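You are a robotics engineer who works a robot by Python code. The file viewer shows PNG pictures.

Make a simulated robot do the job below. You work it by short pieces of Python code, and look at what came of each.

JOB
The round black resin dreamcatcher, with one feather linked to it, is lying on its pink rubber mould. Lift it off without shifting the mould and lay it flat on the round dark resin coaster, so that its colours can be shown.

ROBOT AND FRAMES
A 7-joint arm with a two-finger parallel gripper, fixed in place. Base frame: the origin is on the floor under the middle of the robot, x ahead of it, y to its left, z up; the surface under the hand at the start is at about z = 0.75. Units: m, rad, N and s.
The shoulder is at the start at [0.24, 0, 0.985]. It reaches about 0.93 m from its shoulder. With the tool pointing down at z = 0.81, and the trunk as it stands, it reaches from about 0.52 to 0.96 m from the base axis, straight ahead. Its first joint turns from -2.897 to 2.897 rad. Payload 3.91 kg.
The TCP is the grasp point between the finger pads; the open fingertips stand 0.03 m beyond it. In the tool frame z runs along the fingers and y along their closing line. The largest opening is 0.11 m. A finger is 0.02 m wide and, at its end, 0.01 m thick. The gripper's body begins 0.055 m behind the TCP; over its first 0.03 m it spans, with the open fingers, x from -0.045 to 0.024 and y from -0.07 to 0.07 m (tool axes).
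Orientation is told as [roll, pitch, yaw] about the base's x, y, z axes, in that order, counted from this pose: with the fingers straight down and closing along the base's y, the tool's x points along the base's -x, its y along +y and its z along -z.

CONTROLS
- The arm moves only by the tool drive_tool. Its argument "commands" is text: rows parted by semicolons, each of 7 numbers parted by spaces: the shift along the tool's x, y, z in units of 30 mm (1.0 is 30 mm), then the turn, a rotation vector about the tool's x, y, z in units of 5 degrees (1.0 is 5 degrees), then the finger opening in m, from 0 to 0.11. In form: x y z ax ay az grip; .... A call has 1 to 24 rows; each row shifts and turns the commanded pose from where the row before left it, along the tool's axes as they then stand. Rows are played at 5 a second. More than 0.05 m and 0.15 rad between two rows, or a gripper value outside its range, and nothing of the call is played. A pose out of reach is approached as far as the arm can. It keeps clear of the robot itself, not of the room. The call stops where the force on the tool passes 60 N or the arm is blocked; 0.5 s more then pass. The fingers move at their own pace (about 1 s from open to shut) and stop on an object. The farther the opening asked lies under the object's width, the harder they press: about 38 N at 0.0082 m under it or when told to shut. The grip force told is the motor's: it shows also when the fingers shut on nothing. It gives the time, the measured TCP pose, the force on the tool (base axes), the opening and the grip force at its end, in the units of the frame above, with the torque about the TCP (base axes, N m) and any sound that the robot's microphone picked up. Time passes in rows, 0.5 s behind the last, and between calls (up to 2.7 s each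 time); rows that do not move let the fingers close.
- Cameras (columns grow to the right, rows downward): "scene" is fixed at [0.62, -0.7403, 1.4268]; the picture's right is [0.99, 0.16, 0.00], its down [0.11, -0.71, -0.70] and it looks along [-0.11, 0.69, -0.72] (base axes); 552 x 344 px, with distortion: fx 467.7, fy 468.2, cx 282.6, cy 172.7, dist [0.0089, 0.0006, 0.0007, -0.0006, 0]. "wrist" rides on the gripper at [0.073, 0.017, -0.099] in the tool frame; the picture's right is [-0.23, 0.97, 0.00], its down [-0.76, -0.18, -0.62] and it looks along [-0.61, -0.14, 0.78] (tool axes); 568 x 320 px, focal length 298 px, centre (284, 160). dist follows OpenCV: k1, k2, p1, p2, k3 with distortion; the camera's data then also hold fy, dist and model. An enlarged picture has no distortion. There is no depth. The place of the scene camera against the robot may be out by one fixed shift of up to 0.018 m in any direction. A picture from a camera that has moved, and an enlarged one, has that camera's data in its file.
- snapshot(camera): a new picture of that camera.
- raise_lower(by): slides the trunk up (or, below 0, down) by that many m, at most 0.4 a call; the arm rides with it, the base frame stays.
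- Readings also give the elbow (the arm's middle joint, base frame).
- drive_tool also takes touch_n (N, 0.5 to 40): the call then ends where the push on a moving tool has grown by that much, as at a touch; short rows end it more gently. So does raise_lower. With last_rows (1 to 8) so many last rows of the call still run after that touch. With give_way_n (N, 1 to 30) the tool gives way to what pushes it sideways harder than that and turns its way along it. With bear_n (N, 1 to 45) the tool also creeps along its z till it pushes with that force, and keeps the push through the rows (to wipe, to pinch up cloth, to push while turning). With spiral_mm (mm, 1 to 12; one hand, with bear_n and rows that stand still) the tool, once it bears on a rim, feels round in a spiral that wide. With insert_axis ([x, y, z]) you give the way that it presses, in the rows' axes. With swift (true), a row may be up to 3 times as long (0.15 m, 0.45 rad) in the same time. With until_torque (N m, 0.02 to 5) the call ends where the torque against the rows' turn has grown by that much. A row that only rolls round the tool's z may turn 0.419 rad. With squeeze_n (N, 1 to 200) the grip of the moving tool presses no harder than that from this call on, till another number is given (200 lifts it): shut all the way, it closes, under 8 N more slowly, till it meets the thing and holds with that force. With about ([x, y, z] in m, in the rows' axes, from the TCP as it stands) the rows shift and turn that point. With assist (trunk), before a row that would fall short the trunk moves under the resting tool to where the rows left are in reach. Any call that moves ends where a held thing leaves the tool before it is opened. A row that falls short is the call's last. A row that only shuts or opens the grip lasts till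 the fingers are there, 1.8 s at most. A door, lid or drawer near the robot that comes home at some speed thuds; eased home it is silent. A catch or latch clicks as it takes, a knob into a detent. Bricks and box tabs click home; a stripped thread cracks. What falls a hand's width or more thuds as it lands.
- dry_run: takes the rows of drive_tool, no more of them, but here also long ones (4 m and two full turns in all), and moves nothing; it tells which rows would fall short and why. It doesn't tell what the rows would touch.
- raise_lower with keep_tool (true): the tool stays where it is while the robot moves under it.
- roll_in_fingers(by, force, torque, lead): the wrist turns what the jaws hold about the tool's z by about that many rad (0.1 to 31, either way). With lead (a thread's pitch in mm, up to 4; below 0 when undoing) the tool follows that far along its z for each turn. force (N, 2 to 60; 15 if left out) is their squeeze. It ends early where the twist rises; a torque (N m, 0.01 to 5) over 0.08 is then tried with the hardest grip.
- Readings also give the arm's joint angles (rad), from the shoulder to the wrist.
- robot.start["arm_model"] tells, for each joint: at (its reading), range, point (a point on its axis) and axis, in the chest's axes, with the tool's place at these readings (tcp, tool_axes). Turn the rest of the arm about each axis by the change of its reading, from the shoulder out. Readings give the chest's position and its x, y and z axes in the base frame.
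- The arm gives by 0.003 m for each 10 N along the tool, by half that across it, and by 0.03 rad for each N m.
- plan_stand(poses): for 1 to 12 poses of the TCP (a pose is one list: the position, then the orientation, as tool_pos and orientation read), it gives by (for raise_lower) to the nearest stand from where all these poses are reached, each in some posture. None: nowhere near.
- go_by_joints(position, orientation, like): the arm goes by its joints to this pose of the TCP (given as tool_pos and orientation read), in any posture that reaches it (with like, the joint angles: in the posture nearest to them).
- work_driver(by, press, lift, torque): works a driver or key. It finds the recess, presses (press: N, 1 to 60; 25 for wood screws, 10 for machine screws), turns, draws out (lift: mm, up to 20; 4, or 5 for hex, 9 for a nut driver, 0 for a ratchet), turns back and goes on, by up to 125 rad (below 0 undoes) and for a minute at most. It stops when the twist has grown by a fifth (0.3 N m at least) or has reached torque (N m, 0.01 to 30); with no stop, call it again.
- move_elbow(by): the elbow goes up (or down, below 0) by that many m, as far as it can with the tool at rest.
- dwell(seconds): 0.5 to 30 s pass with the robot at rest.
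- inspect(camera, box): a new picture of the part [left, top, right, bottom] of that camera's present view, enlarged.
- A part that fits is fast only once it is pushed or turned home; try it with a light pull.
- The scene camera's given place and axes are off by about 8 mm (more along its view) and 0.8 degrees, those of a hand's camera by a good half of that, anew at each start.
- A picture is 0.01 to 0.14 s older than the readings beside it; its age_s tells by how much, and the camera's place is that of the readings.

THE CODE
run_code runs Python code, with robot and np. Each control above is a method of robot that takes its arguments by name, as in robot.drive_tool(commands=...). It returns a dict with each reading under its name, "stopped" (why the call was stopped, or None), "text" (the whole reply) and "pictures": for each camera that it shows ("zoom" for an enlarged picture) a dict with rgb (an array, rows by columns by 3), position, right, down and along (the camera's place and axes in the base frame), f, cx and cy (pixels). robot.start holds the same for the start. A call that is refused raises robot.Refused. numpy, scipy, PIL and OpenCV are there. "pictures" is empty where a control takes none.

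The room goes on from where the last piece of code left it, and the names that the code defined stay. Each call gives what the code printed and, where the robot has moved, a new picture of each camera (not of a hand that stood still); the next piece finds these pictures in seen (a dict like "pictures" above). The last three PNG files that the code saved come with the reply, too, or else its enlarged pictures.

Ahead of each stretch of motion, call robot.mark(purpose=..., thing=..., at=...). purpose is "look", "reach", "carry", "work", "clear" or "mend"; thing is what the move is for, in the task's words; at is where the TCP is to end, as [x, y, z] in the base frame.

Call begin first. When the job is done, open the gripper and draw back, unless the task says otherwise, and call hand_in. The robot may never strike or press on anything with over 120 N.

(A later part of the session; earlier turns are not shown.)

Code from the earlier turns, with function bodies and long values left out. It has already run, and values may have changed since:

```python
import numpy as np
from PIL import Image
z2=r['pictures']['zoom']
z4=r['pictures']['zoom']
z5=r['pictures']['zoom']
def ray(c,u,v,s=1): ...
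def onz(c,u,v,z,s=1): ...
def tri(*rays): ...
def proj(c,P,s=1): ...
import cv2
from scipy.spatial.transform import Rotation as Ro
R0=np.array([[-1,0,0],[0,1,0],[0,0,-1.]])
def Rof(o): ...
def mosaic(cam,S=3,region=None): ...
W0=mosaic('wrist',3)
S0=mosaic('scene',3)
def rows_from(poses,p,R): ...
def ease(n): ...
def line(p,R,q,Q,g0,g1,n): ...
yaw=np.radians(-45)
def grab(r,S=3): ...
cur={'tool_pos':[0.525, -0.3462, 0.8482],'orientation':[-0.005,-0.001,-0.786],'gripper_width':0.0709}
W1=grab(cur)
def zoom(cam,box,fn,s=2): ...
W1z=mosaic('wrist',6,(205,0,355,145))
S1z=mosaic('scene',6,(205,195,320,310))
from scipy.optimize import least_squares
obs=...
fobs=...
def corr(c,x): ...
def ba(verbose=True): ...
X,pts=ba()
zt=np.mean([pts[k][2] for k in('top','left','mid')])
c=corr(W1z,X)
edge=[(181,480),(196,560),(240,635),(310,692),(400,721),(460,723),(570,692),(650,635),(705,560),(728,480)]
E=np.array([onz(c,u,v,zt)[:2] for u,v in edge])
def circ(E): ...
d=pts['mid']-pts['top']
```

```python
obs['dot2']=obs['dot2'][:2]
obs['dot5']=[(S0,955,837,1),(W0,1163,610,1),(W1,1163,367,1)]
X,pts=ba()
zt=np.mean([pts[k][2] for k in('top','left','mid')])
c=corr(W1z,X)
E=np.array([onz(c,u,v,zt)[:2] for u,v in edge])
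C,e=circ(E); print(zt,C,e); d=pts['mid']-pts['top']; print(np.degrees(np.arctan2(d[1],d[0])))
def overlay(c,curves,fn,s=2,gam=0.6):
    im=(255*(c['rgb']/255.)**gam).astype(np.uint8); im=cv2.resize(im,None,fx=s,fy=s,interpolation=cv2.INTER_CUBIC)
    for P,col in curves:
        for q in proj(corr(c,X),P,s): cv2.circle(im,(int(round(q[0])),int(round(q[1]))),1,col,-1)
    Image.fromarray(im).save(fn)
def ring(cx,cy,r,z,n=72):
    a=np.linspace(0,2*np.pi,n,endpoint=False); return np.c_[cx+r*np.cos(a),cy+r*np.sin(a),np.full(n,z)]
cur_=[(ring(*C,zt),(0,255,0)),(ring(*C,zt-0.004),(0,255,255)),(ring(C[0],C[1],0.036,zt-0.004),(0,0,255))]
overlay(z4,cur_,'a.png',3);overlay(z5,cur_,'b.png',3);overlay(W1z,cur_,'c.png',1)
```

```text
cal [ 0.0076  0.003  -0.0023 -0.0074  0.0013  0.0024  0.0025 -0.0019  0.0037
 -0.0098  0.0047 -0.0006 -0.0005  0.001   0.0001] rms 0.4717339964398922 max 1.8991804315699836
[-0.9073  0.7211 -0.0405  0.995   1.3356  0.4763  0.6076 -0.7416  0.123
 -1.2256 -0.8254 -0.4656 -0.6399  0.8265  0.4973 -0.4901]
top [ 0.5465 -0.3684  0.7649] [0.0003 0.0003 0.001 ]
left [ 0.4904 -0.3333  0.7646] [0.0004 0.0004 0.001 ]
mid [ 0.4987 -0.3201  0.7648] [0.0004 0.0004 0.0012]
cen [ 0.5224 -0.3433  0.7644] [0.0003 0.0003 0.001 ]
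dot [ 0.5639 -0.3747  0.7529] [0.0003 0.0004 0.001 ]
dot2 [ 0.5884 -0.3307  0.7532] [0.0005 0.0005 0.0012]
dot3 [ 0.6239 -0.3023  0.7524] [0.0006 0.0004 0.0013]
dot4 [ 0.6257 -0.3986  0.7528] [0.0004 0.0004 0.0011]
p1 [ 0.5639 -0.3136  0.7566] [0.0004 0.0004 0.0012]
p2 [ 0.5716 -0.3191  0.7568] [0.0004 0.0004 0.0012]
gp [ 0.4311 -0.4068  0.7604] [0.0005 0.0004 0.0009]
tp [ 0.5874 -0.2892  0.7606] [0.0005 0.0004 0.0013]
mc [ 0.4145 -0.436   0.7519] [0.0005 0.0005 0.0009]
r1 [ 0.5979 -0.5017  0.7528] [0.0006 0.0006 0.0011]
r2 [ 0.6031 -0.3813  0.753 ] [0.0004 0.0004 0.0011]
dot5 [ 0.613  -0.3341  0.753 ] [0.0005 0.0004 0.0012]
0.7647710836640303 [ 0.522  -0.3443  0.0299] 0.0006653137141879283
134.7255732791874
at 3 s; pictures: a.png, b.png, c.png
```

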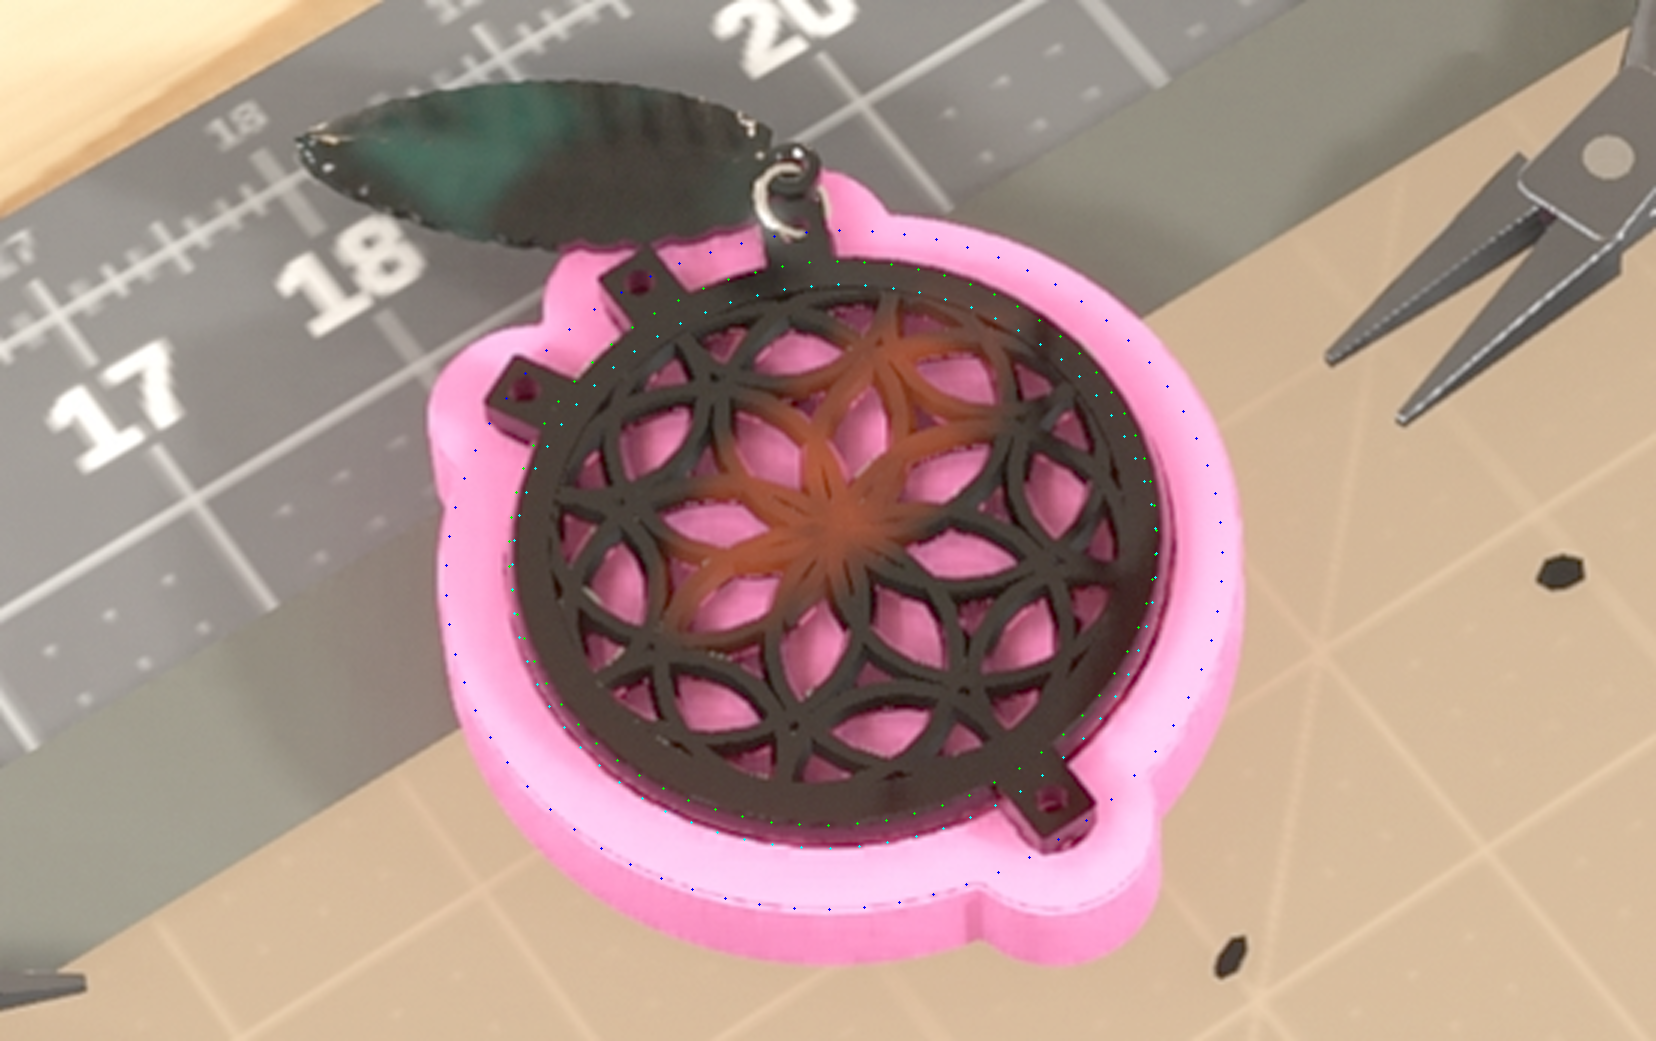

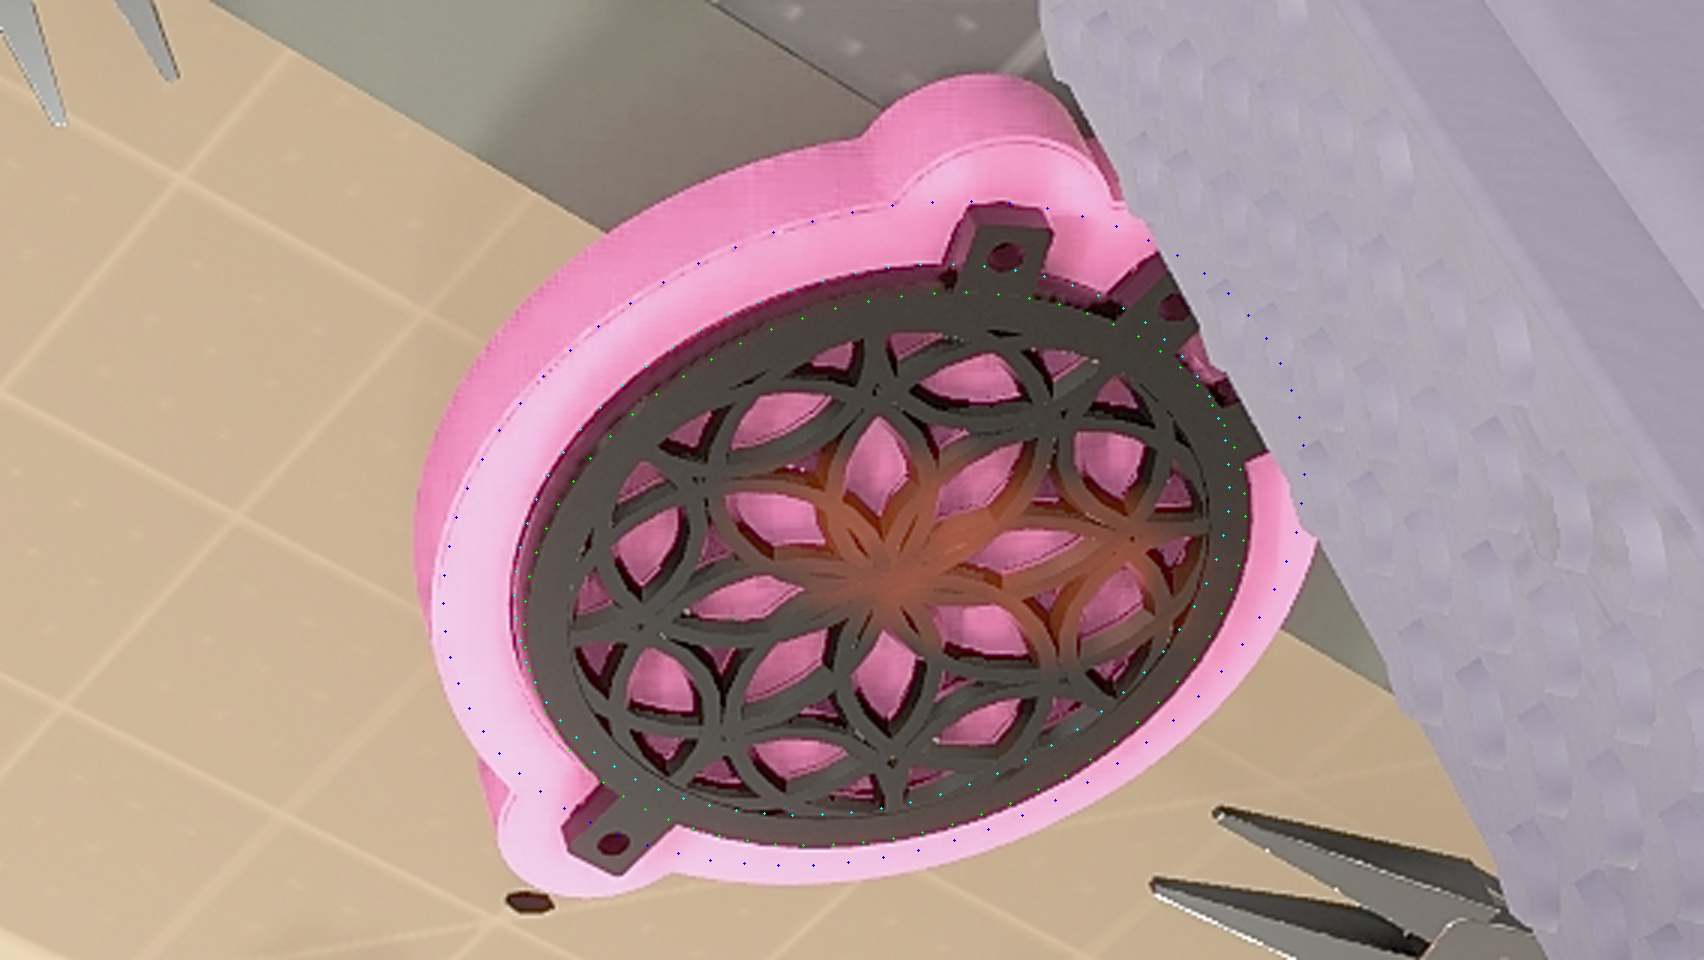

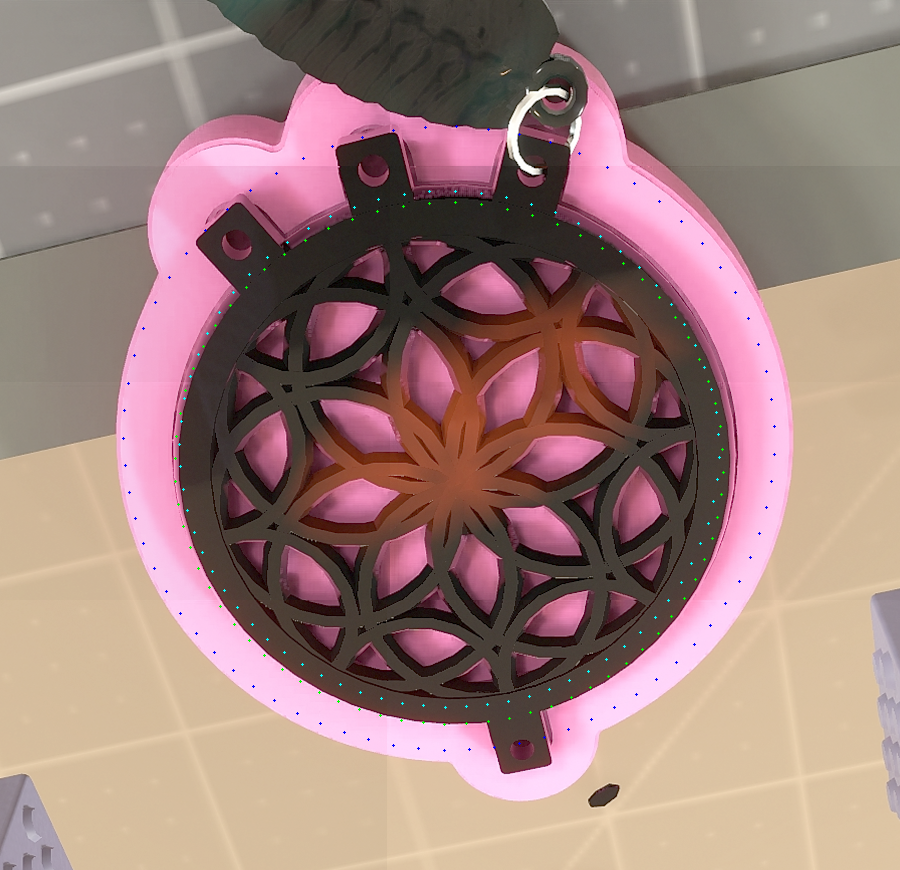

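```python
tgt=[0.5224,-0.3438,0.803]
robot.mark(purpose='reach',thing='black resin dreamcatcher',at=[0.5224,-0.3438,0.792])
p=np.array(cur['tool_pos']);R=Rof(cur['orientation'])
ps=line(p,R,tgt,Rof([0,0,yaw]),0.072,0.072,6)
r=robot.drive_tool(commands=rows_from(ps,p,R)); print(r['text']); cur=r
```

```text
time: 4.7
tool_pos: [0.5227, -0.3452, 0.8048]
orientation: [-0.001, 0.0, -0.785]
force: [0.7, -0.3, -0.1]
moment: [0.01, -0.04, -0.03]
gripper_width: 0.0709
grip_force: 0.0
joint angles: [-0.119, 1.557, 1.497, 2.009, -1.59, -1.641, -1.105]
elbow: [0.6033, 0.0084, 0.9826]
joints allow a turn about the tool's z of: [4.014, -1.92]
trunk travel left (down, up): [-0.5, 0.182]
chest position: [0.1405, -0.0003, 0.9861]
chest axes: [[1.0, 0.0, -0.0001], [0.0, 1.0, 0.0], [0.0001, 0.0, 1.0]]
at 5 s; pictures: scene, wrist
```

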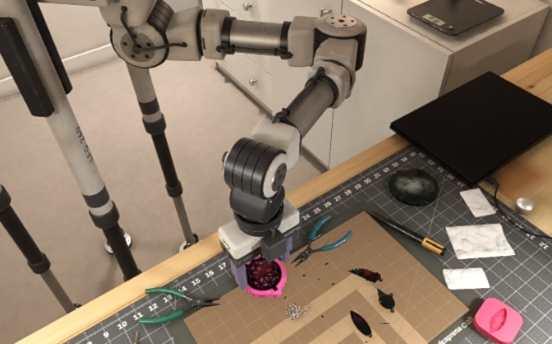

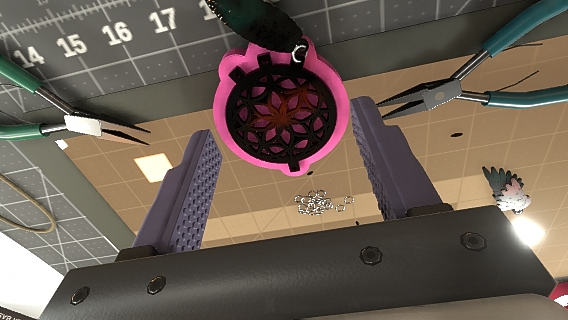

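```python
W2=mosaic('wrist',6,(180,10,400,200)); W2['tp']=np.array(cur['tool_pos']);W2['R']=Rof(cur['orientation']);W2['g']=cur['gripper_width']
Image.fromarray(W2['rgb']).save('a.png')
S2=mosaic('scene',6,(215,220,310,305)); Image.fromarray(S2['rgb']).resize((1140,1020),Image.LANCZOS).save('b.png')
for w in (W0,W1,W2): print(w['R'].T@(w['position']-w['tp']), w['R'].T@w['along'], w['R'].T@w['right'])
for n in ('top','left','mid','cen','dot','p1','p2'): print(n,proj(corr(W2,X),pts[n]))
```

```text
[ 0.0744  0.0165 -0.0984] [-0.6074 -0.1437  0.7814] [-0.23    0.9732  0.0002]
[ 0.0745  0.0161 -0.0999] [-0.607  -0.1401  0.7823] [-0.2289  0.9735 -0.0033]
[ 0.0748  0.0189 -0.0969] [-0.6066 -0.1451  0.7816] [-0.2296  0.9733  0.0025]
top [676.4779 954.0298]
left [328.2803 395.9792]
mid [496.404  311.7358]
cen [601.1248 662.6812]
dot [773.3907 983.4631]
p1 [1151.8523  584.7294]
p2 [1173.3396  667.6542]
at 5 s; pictures: a.png, b.png
```

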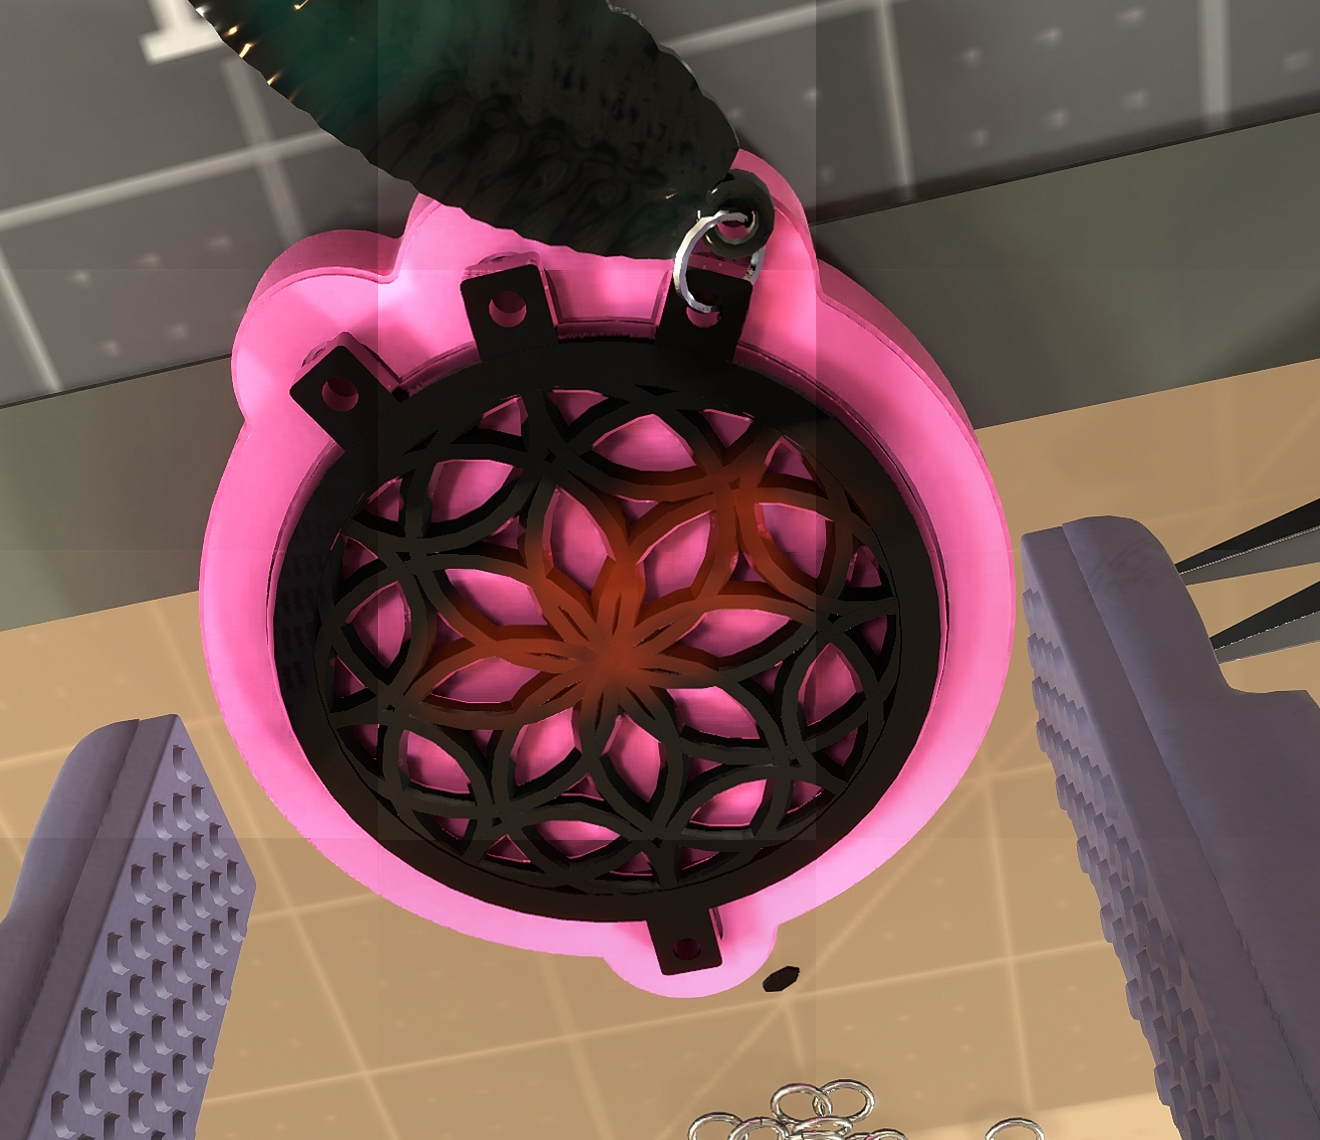

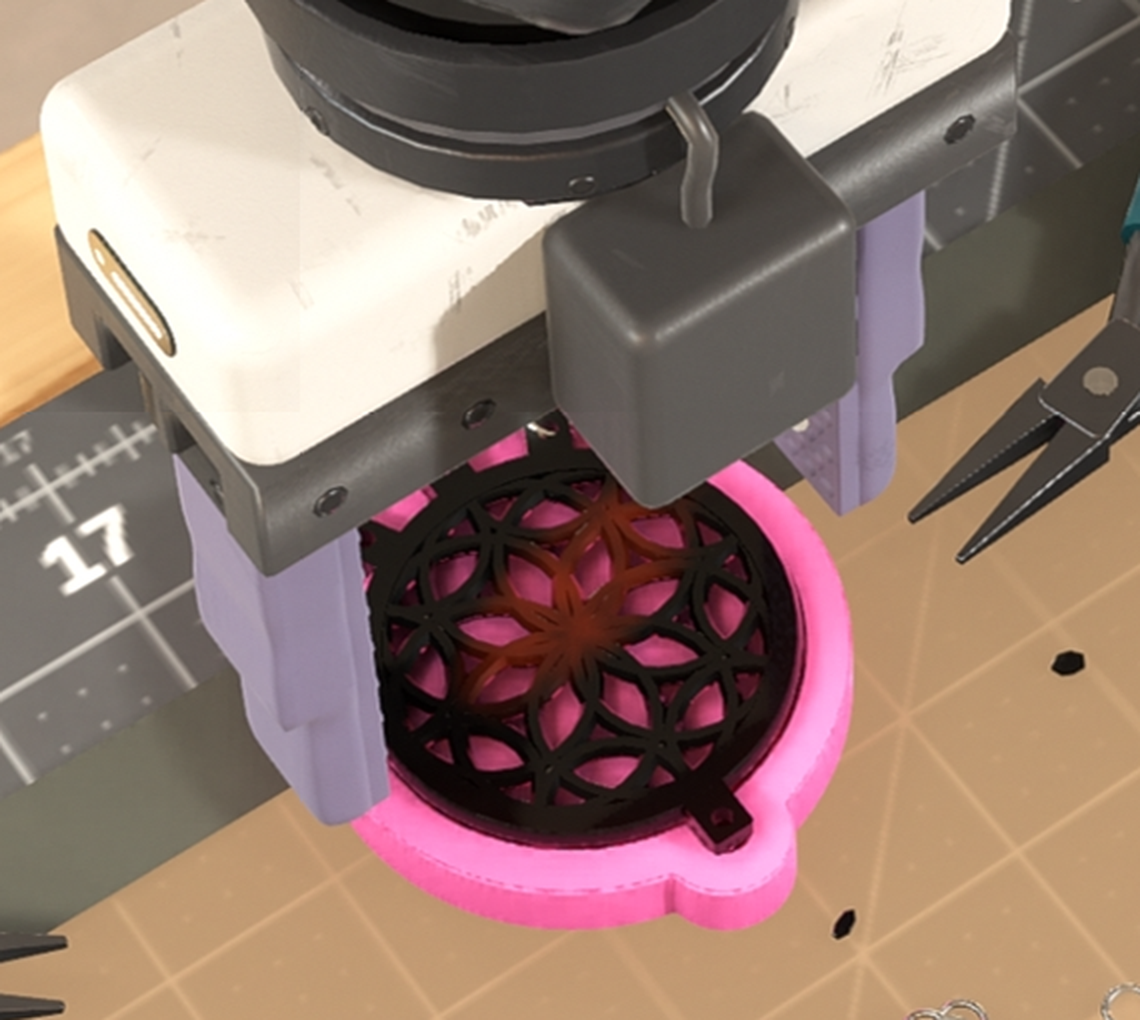

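```python
for c in (W0,z5): c['st']=0
for c in (W1,W1z): c['st']=1
W2['st']=2
ST=[W0,W1,W2]
for n,uv in {'top':(686,948),'left':(339,395),'mid':(507,308),'cen':(612,657),'dot':(781,978)}.items(): obs[n].append((W2,*uv,1))
for n,uv in {'top':(721,817),'dot':(844,923),'dot2':(1068,662),'p1':(911,520),'p2':(960,560),'tp':(1101,381)}.items(): obs[n].append((S2,*uv,2))
fobs+= [(W2,177,715,1,W2,1,-1),(W2,256,885,1,W2,-1,-1),(W2,1022,536,1,W2,1,1),(S2,841,515,2,W2,-1,1),(S2,387,797,2,W2,-1,-1)]
tobs={'s1':[(S1z,432,594,2,1),(S2,330,500,2,2)],'s2':[(S1z,589,505,2,1),(S2,479,413,2,2)],'s3':[(S1z,1097,215,2,1),(S2,960,128,2,2)]}
t0={'s1':[-0.024,-0.05,-0.06],'s2':[-0.024,-0.03,-0.06],'s3':[-0.024,0.05,-0.06]}
Mp=np.array([0.073,0.017,-0.099]); MR=Ro.from_matrix([w['R'].T@np.c_[w['right'],w['down'],w['along']] for w in ST]).mean().as_matrix()
def ba2():
    names=list(obs); ns=len(ST); tn=list(tobs)
    o1=15+6*ns; o2=o1+3*len(names)
    def pose(x,i):
        w=ST[i]; return w['tp']+x[15+6*i:18+6*i], Ro.from_rotvec(x[18+6*i:21+6*i]).as_matrix()@w['R']
    def cam(x,c):
        if 'st' not in c: return corr(c,x)
        p,R=pose(x,c['st']); d=dict(c); d['position']=p+R@(Mp+x[:3]); A=R@Ro.from_rotvec(x[3:6]).as_matrix()@MR
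        d['right'],d['down'],d['along']=A.T; return d
    def res(x):
        o=[x[0:3]/0.004,x[3:6]/0.007,x[6:9]/0.01,x[9:12]/0.012,x[12:15]/np.array([0.001,0.0007,0.0005])]
        PS=[pose(x,i) for i in range(ns)]; cache={}
        def e(c,P,u,v,s):
            if id(c) not in cache: cache[id(c)]=cam(x,c)
            cc=cache[id(c)]; sig=1.5 if s*c['f']>1500 else 1.0
            return (proj(cc,P,s)-[u,v])/sig
        for i,w in enumerate(ST):
            p,R=PS[i]
            o+=[(p-w['tp'])/0.001,x[18+6*i:21+6*i]/0.0025,(p+R@Mp-w['position'])/0.001,Ro.from_matrix(R@MR@np.c_[w['right'],w['down'],w['along']].T).as_rotvec()/0.0025]
        for i,n in enumerate(names):
            for c,u,v,s in obs[n]: o.append(e(c,x[o1+3*i:o1+3*i+3],u,v,s))
        for c,u,v,s,w,sx,sy in fobs:
            p,R=PS[w['st']]; o.append(e(c,p+R@np.array([sx*(0.01+x[12]),sy*(w['g']/2+x[13]),0.03+x[14]]),u,v,s)/1.5)
        for i,n in enumerate(tn):
            q=x[o2+3*i:o2+3*i+3]; o.append((q-t0[n])/np.array([0.002,0.02,0.02]))
            for c,u,v,s,k in tobs[n]:
                p,R=PS[k]; o.append(e(c,p+R@q,u,v,s))
        return np.concatenate(o)
    x0=np.concatenate([np.zeros(o1)]+[tri(*[ray(*a) for a in obs[n]])[0] for n in names]+[t0[n] for n in tn])
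    sol=least_squares(res,x0,x_scale=0.001); x=sol.x
    pts={n:x[o1+3*i:o1+3*i+3] for i,n in enumerate(names)}
    print('cal',x[:15],'rms',np.sqrt(np.mean(sol.fun**2)),'max',np.abs(sol.fun).max())
    for i in range(ns):
        p,R=pose(x,i); print('st',i,p,Ro.from_matrix(R@R0).as_euler('xyz'),'read',ST[i]['tp'],'cam',ST[i]['position']-R@Mp)
    return x,pts,[pose(x,i) for i in range(ns)],lambda c:cam(x,c)
X,pts,PS,CAM=ba2()
for n in pts: print(n,pts[n])
p2,R2=PS[2]
zt=np.mean([pts[k][2] for k in('top','left','mid')])
cen=(pts['top']+pts['mid'])/2
print('centre',cen,'in tool',R2.T@(cen-p2),R2.T@(pts['cen']-p2))
g=W2['rgb'].astype(int); c=CAM(W2); E=[]
for a in np.radians(np.r_[-150:-60:10,-30:50:10]):
    rs=np.arange(0.028,0.034,0.00005); P=cen+np.c_[rs*np.cos(a),rs*np.sin(a),0*rs]; uv=np.round(proj(c,P)).astype(int)
    val=g[uv[:,1],uv[:,0],0]; E.append(P[np.argmax(val>80),:2])
print(circ(np.array(E)))
```

```text
cal [ 0.0093  0.0027 -0.0031 -0.0073  0.0026  0.0026  0.0058 -0.0032  0.003
 -0.0075  0.0098  0.0014 -0.0004  0.0012  0.0001] rms 0.49658839016376816 max 2.33713201763871
st 0 [ 0.3527 -0.4281  0.9479] [ 0.0008 -0.0003  0.0013] read [ 0.353  -0.428   0.9482] cam [ 0.3517 -0.4285  0.9476]
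st 1 [ 0.5242 -0.3462  0.8488] [-0.0025 -0.0015 -0.7856] read [ 0.525  -0.3462  0.8482] cam [ 0.5235 -0.3456  0.8491]
st 2 [ 0.5223 -0.3438  0.8037] [-0.0027 -0.0003 -0.7858] read [ 0.5227 -0.3452  0.8048] cam [ 0.5226 -0.3428  0.8028]
top [ 0.5457 -0.3681  0.7652]
left [ 0.4895 -0.3331  0.7651]
mid [ 0.4977 -0.3197  0.7651]
cen [ 0.5215 -0.343   0.7647]
dot [ 0.5631 -0.3744  0.7532]
dot2 [ 0.5875 -0.3305  0.7535]
dot3 [ 0.6229 -0.302   0.7527]
dot4 [ 0.625  -0.3983  0.753 ]
p1 [ 0.5631 -0.3132  0.7569]
p2 [ 0.5708 -0.3188  0.7571]
gp [ 0.4301 -0.4065  0.7609]
tp [ 0.5866 -0.2889  0.7609]
mc [ 0.4134 -0.4358  0.7524]
r1 [ 0.5969 -0.5014  0.7533]
r2 [ 0.6021 -0.3811  0.7533]
dot5 [ 0.6121 -0.3337  0.7532]
centre [ 0.5217 -0.3439  0.7651] in tool [ 0.0003 -0.0004  0.0385] [0.0011 0.0002 0.039 ]
(array([ 0.5214, -0.3436,  0.0302]), np.float64(8.239467312659912e-05))
at 5 s; pictures: none, as the robot has not moved
```

```python
print(tri(ray(CAM(z4),974,886,3),ray(CAM(z5),513,787,3),ray(CAM(W2),604,957)))
print(tri(ray(CAM(z5),893,203,3),ray(CAM(W2),246,420)))
print(tri(ray(CAM(z4),887,213,3),ray(CAM(W2),820,295)))
print(tri(ray(CAM(z4),1150,770,3),ray(CAM(z5),668,876,3),ray(CAM(W2),777,925)))
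overlay(z2,[], 'a.png',3,0.7)
W2f=mosaic('wrist',4,(170,0,400,110)); Image.fromarray(W2f['rgb']).save('b.png')
```

```text
(array([ 0.5402, -0.3758,  0.7619]), [np.float64(0.00024832982967608), np.float64(0.000186568017575818), np.float64(0.0003980835699391117)])
(array([ 0.4841, -0.3408,  0.7621]), [np.float64(0.00024486081937575703), np.float64(0.0002448608193758522)])
(array([ 0.5191, -0.3066,  0.7622]), [np.float64(5.5712093294765425e-05), np.float64(5.5712093294699045e-05)])
(array([ 0.5537, -0.3627,  0.7624]), [np.float64(0.0004778606479090741), np.float64(0.0005600718614100554), np.float64(0.0002395646100130117)])
at 5 s; pictures: a.png, b.png
```

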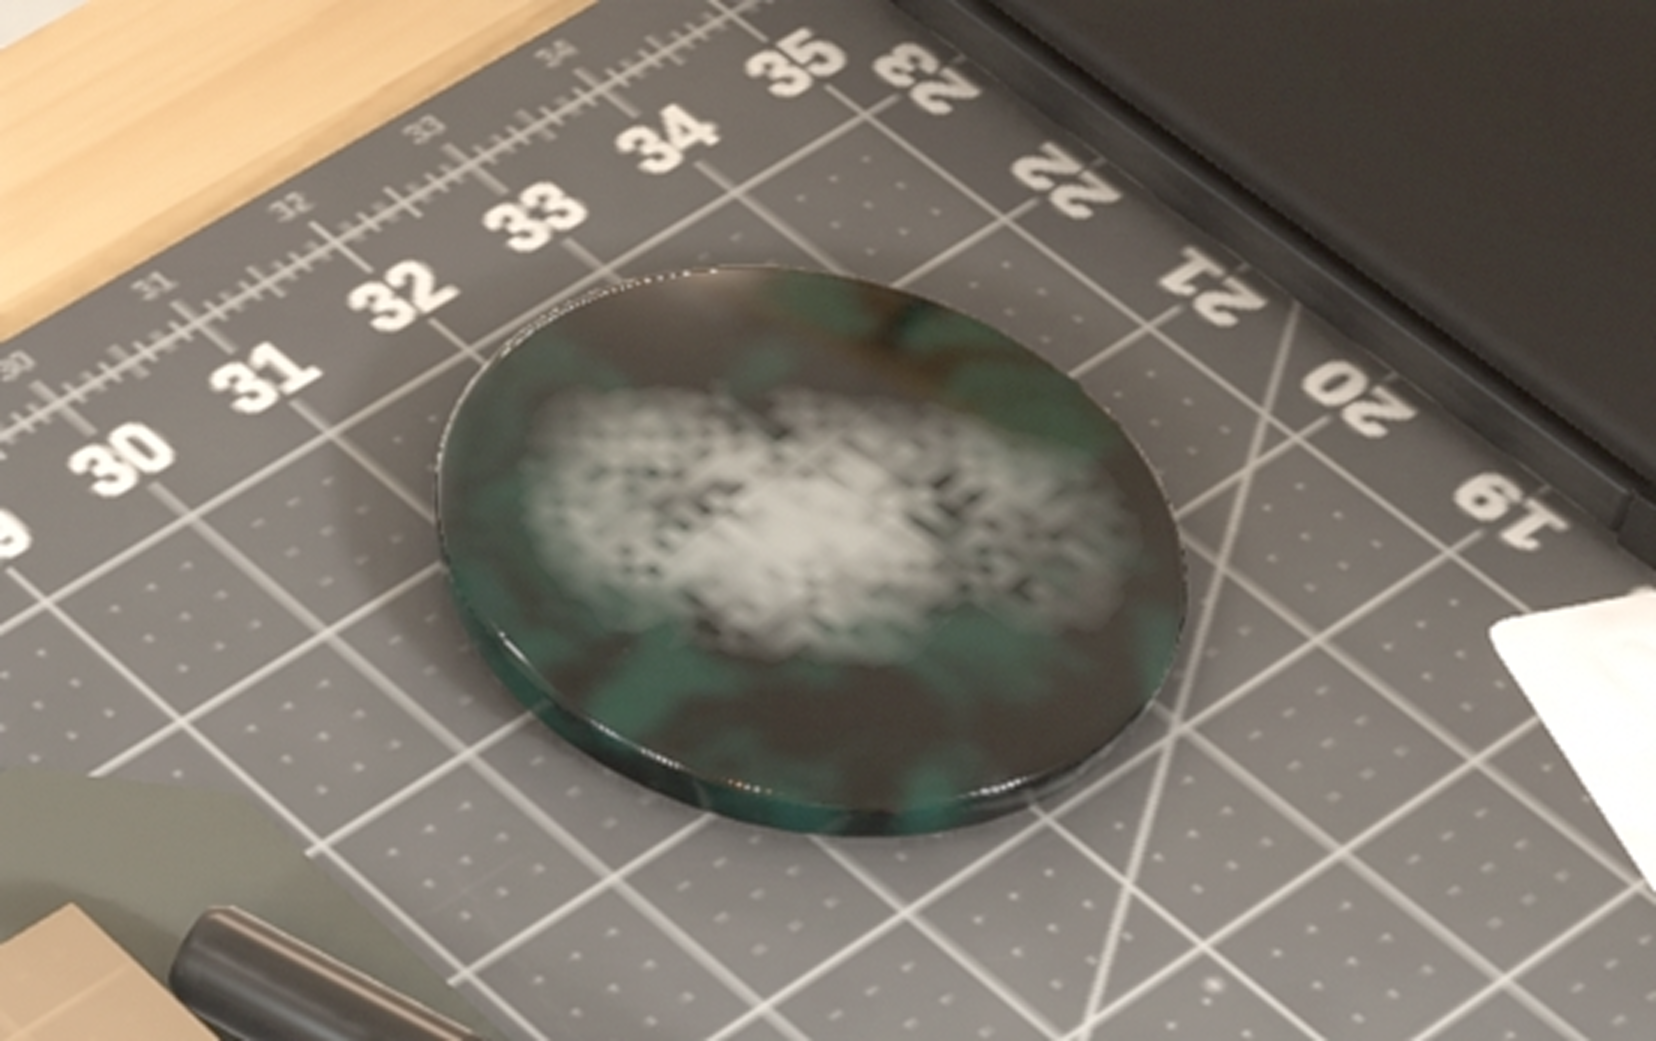

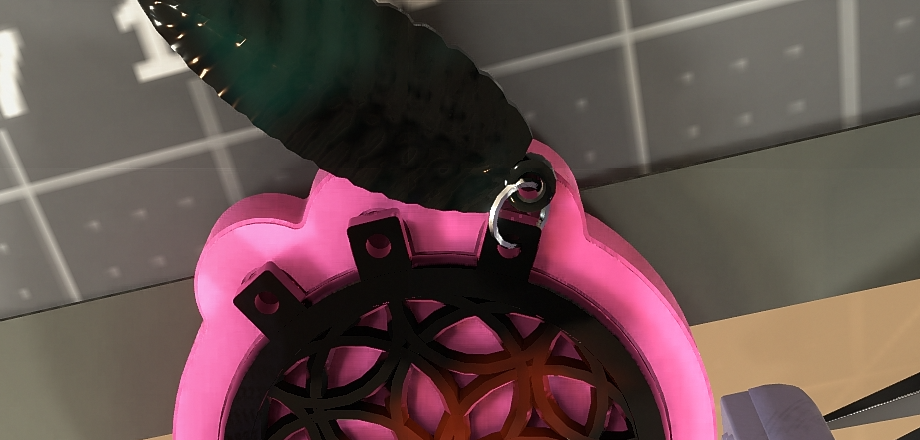

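```python
robot.mark(purpose='reach',thing='black resin dreamcatcher',at=[0.5215,-0.3437,0.7927])
ps=line(p2,R2,[0.5215,-0.3437,0.7927],Rof([-0.001,0,yaw]),0.068,0.068,4)
r=robot.drive_tool(commands=rows_from(ps,p2,R2),touch_n=2.5); print(r['text']); cur=r
def station(region=(180,10,400,200)):
    w=mosaic('wrist',6,region); w['tp']=np.array(cur['tool_pos']);w['R']=Rof(cur['orientation']);w['g']=cur['gripper_width']; return w
W3=station(); Image.fromarray(W3['rgb']).save('a.png')
S3=mosaic('scene',6,(215,220,310,305)); Image.fromarray(S3['rgb']).resize((1140,1020),Image.LANCZOS).save('b.png')
print(W3['position']-W3['R']@Mp)
```

```text
time: 5.8
tool_pos: [0.5212, -0.3456, 0.792]
orientation: [0.006, 0.0, -0.785]
force: [-0.2, -1.4, -0.1]
moment: [-0.02, -0.01, 0.03]
gripper_width: 0.0679
grip_force: 0.2
joint angles: [-0.113, 1.545, 1.517, 2.009, -1.567, -1.634, -1.11]
elbow: [0.6016, 0.0058, 0.9771]
joints allow a turn about the tool's z of: [4.014, -1.92]
trunk travel left (down, up): [-0.5, 0.182]
chest position: [0.1405, -0.0003, 0.9861]
chest axes: [[1.0, 0.0, 0.0], [0.0, 1.0, 0.0001], [0.0, -0.0001, 1.0]]
[ 0.5215 -0.345   0.7932]
at 6 s; pictures: scene, wrist, a.png, b.png
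```

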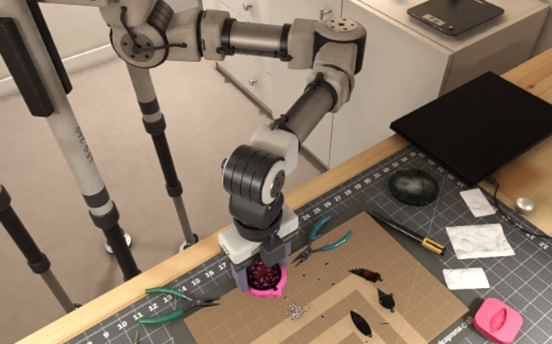

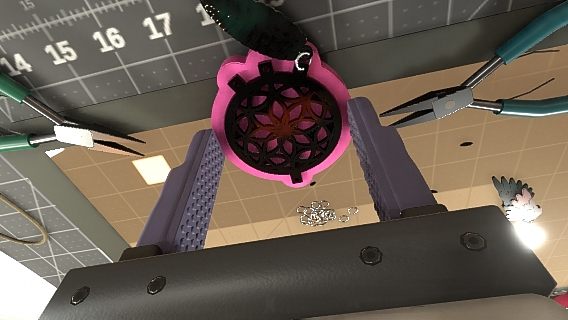

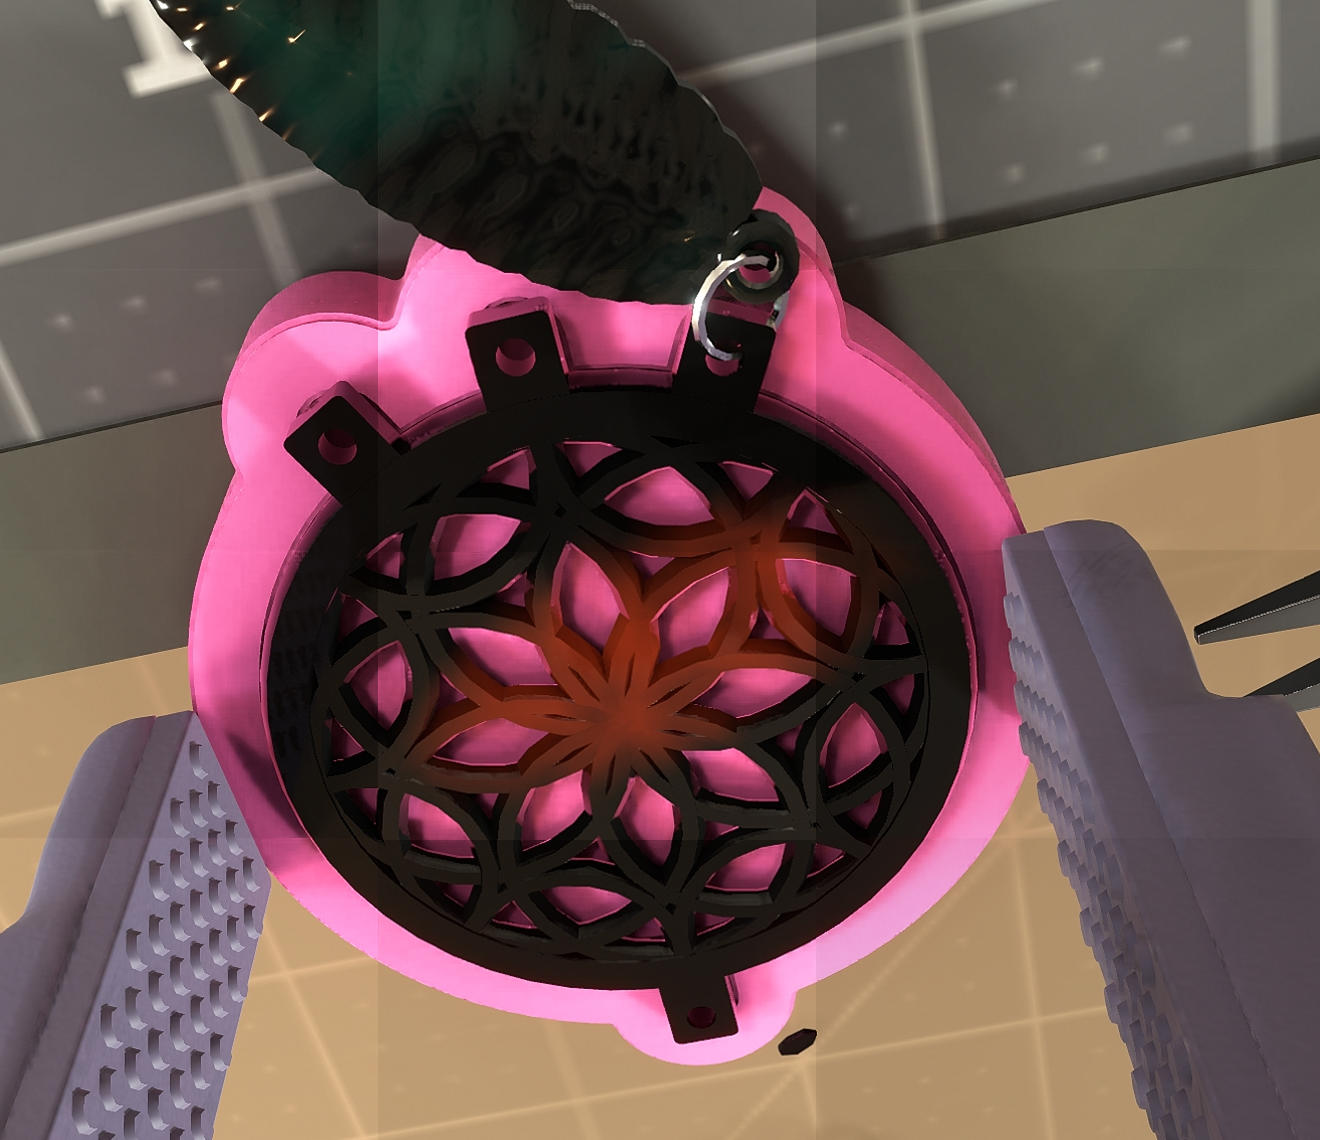

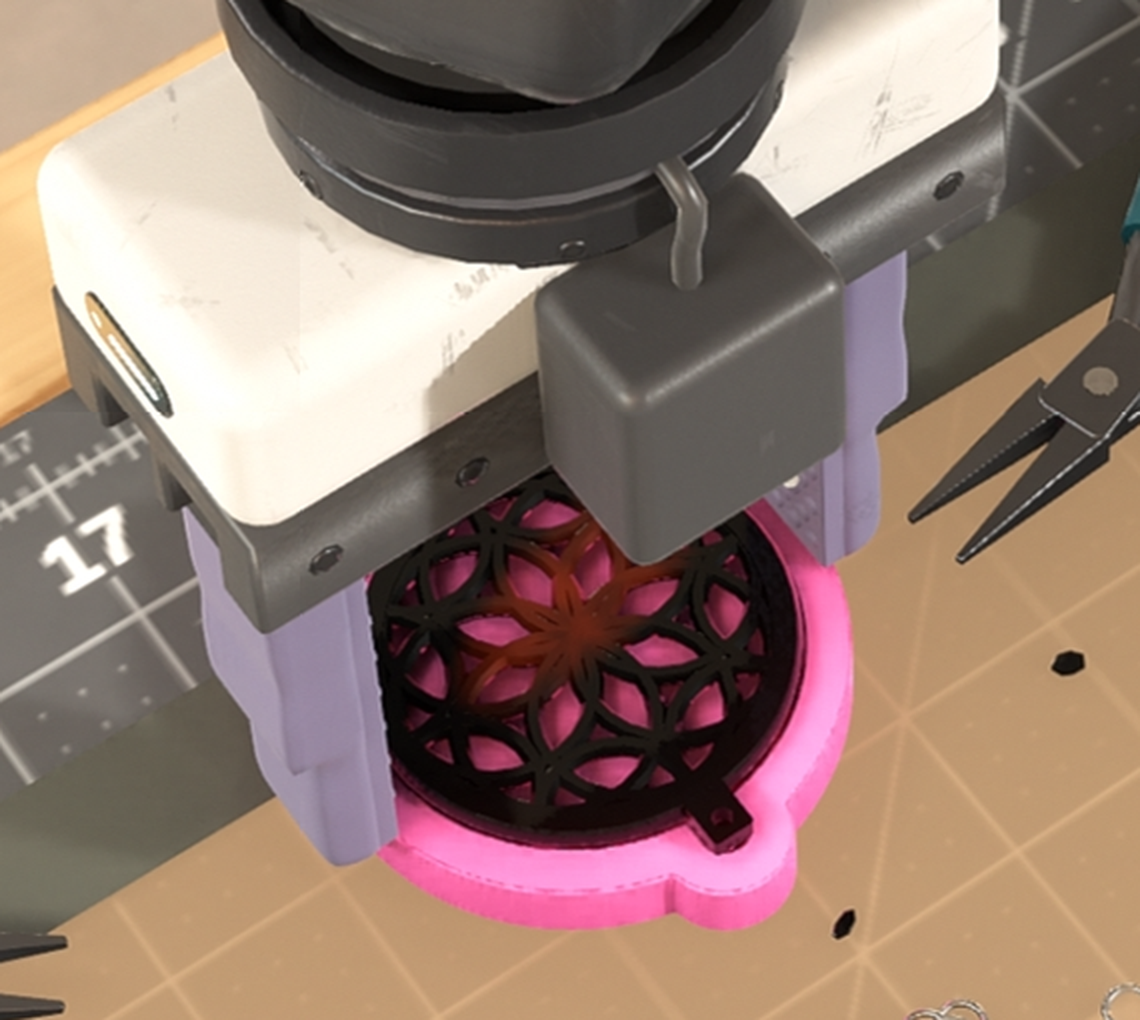

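```python
W3['st']=3; ST.append(W3)
for n,uv in {'top':(702,1016),'left':(337,445),'mid':(515,356),'cen':(624,717),'dot':(797,1042),'p1':(1197,634)}.items(): obs[n].append((W3,*uv,1))
fobs+= [(W3,193,711,1,W3,1,-1),(W3,271,881,1,W3,-1,-1),(W3,1003,540,1,W3,1,1),(S3,828,566,2,W3,-1,1),(S3,397,837,2,W3,-1,-1)]
for n,uv in {'s1':(325,559),'s2':(472,472),'s3':(949,185)}.items(): tobs[n].append((S3,*uv,2,3))
obs['n1']=[(z4,974,886,3),(z5,513,787,3),(W2,604,957,1),(W3,614,1024,1)]
obs['n3']=[(z4,887,213,3),(W2,820,295,1),(W3,847,340,1)]
X,pts,PS,CAM=ba2()
p3,R3=PS[3]
for n in ('top','left','mid','cen','n1','n3','dot'): print(n,pts[n],R3.T@(pts[n]-p3))
cen=(pts['top']+pts['mid'])/2;print(R3.T@(cen-p3))
for sy in(-1,1): print('tip',p3+R3@[0,sy*0.034,0.03+X[14]])
```

```text
cal [ 0.0093  0.0029 -0.0032 -0.0061  0.0032  0.0025  0.008  -0.003   0.0031
 -0.008   0.0119  0.0033 -0.0004  0.0012  0.0001] rms 0.527893422333092 max 2.3323676833173375
st 0 [ 0.3527 -0.4281  0.948 ] [ 0.0005 -0.0005  0.0017] read [ 0.353  -0.428   0.9482] cam [ 0.3517 -0.4285  0.9476]
st 1 [ 0.5243 -0.3464  0.8486] [-0.0022 -0.0017 -0.7852] read [ 0.525  -0.3462  0.8482] cam [ 0.5236 -0.3456  0.8491]
st 2 [ 0.5222 -0.344   0.8035] [-0.0024 -0.0002 -0.7859] read [ 0.5227 -0.3452  0.8048] cam [ 0.5226 -0.3427  0.8028]
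st 3 [ 0.5213 -0.345   0.7929] [ 0.0046  0.001  -0.785 ] read [ 0.5212 -0.3456  0.792 ] cam [ 0.5214 -0.345   0.7931]
top [ 0.5458 -0.3682  0.7649] [-0.0338  0.0007  0.0279]
left [ 0.4894 -0.3332  0.7649] [ 0.0309 -0.0144  0.0279]
mid [ 0.4976 -0.3199  0.7648] [0.0345 0.0008 0.028 ]
cen [ 0.5215 -0.3431  0.7644] [0.0012 0.0013 0.0284]
n1 [ 0.5403 -0.376   0.7617] [-0.0353 -0.0087  0.031 ]
n3 [ 0.519  -0.3067  0.762 ] [0.0286 0.0253 0.031 ]
dot [ 0.5631 -0.3746  0.753 ] [-0.0505  0.0084  0.0399]
[0.0003 0.0008 0.028 ]
tip [ 0.4974 -0.3689  0.7626]
tip [ 0.5454 -0.3208  0.7629]
at 6 s; pictures: none, as the robot has not moved
```

```python
robot.mark(purpose='reach',thing='black resin dreamcatcher',at=[0.5215,-0.344,0.7925])
r=robot.drive_tool(commands='0.02 0.025 0.014 0 0 0 0.068; 0 0 0 0 0 0 0; 0 0 0 0 0 0 0; 0 0 0 0 0 0 0',squeeze_n=7); print(r['text']); cur=r
W4=station(); Image.fromarray(W4['rgb']).save('a.png')
S4=mosaic('scene',6,(215,220,310,305)); Image.fromarray(S4['rgb']).resize((1140,1020),Image.LANCZOS).save('b.png')
print(W4['position']-W4['R']@Mp)
```

```text
time: 7.5
tool_pos: [0.5218, -0.3456, 0.7939]
orientation: [0.005, 0.0, -0.785]
force: [0.7, 0.1, 1.0]
mean force: [0.29, 0.21, 0.04]
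moment: [0.03, -0.01, -0.01]
gripper_width: 0.0603
grip_force: 4.4
joint angles: [-0.117, 1.541, 1.517, 2.012, -1.567, -1.634, -1.108]
elbow: [0.6011, 0.007, 0.9783]
joints allow a turn about the tool's z of: [4.014, -1.92]
trunk travel left (down, up): [-0.5, 0.182]
chest position: [0.1405, -0.0003, 0.9861]
chest axes: [[1.0, 0.0, 0.0], [0.0, 1.0, 0.0], [0.0, 0.0, 1.0]]
[ 0.522  -0.3432  0.7913]
at 8 s; pictures: scene, wrist, a.png, b.png
```

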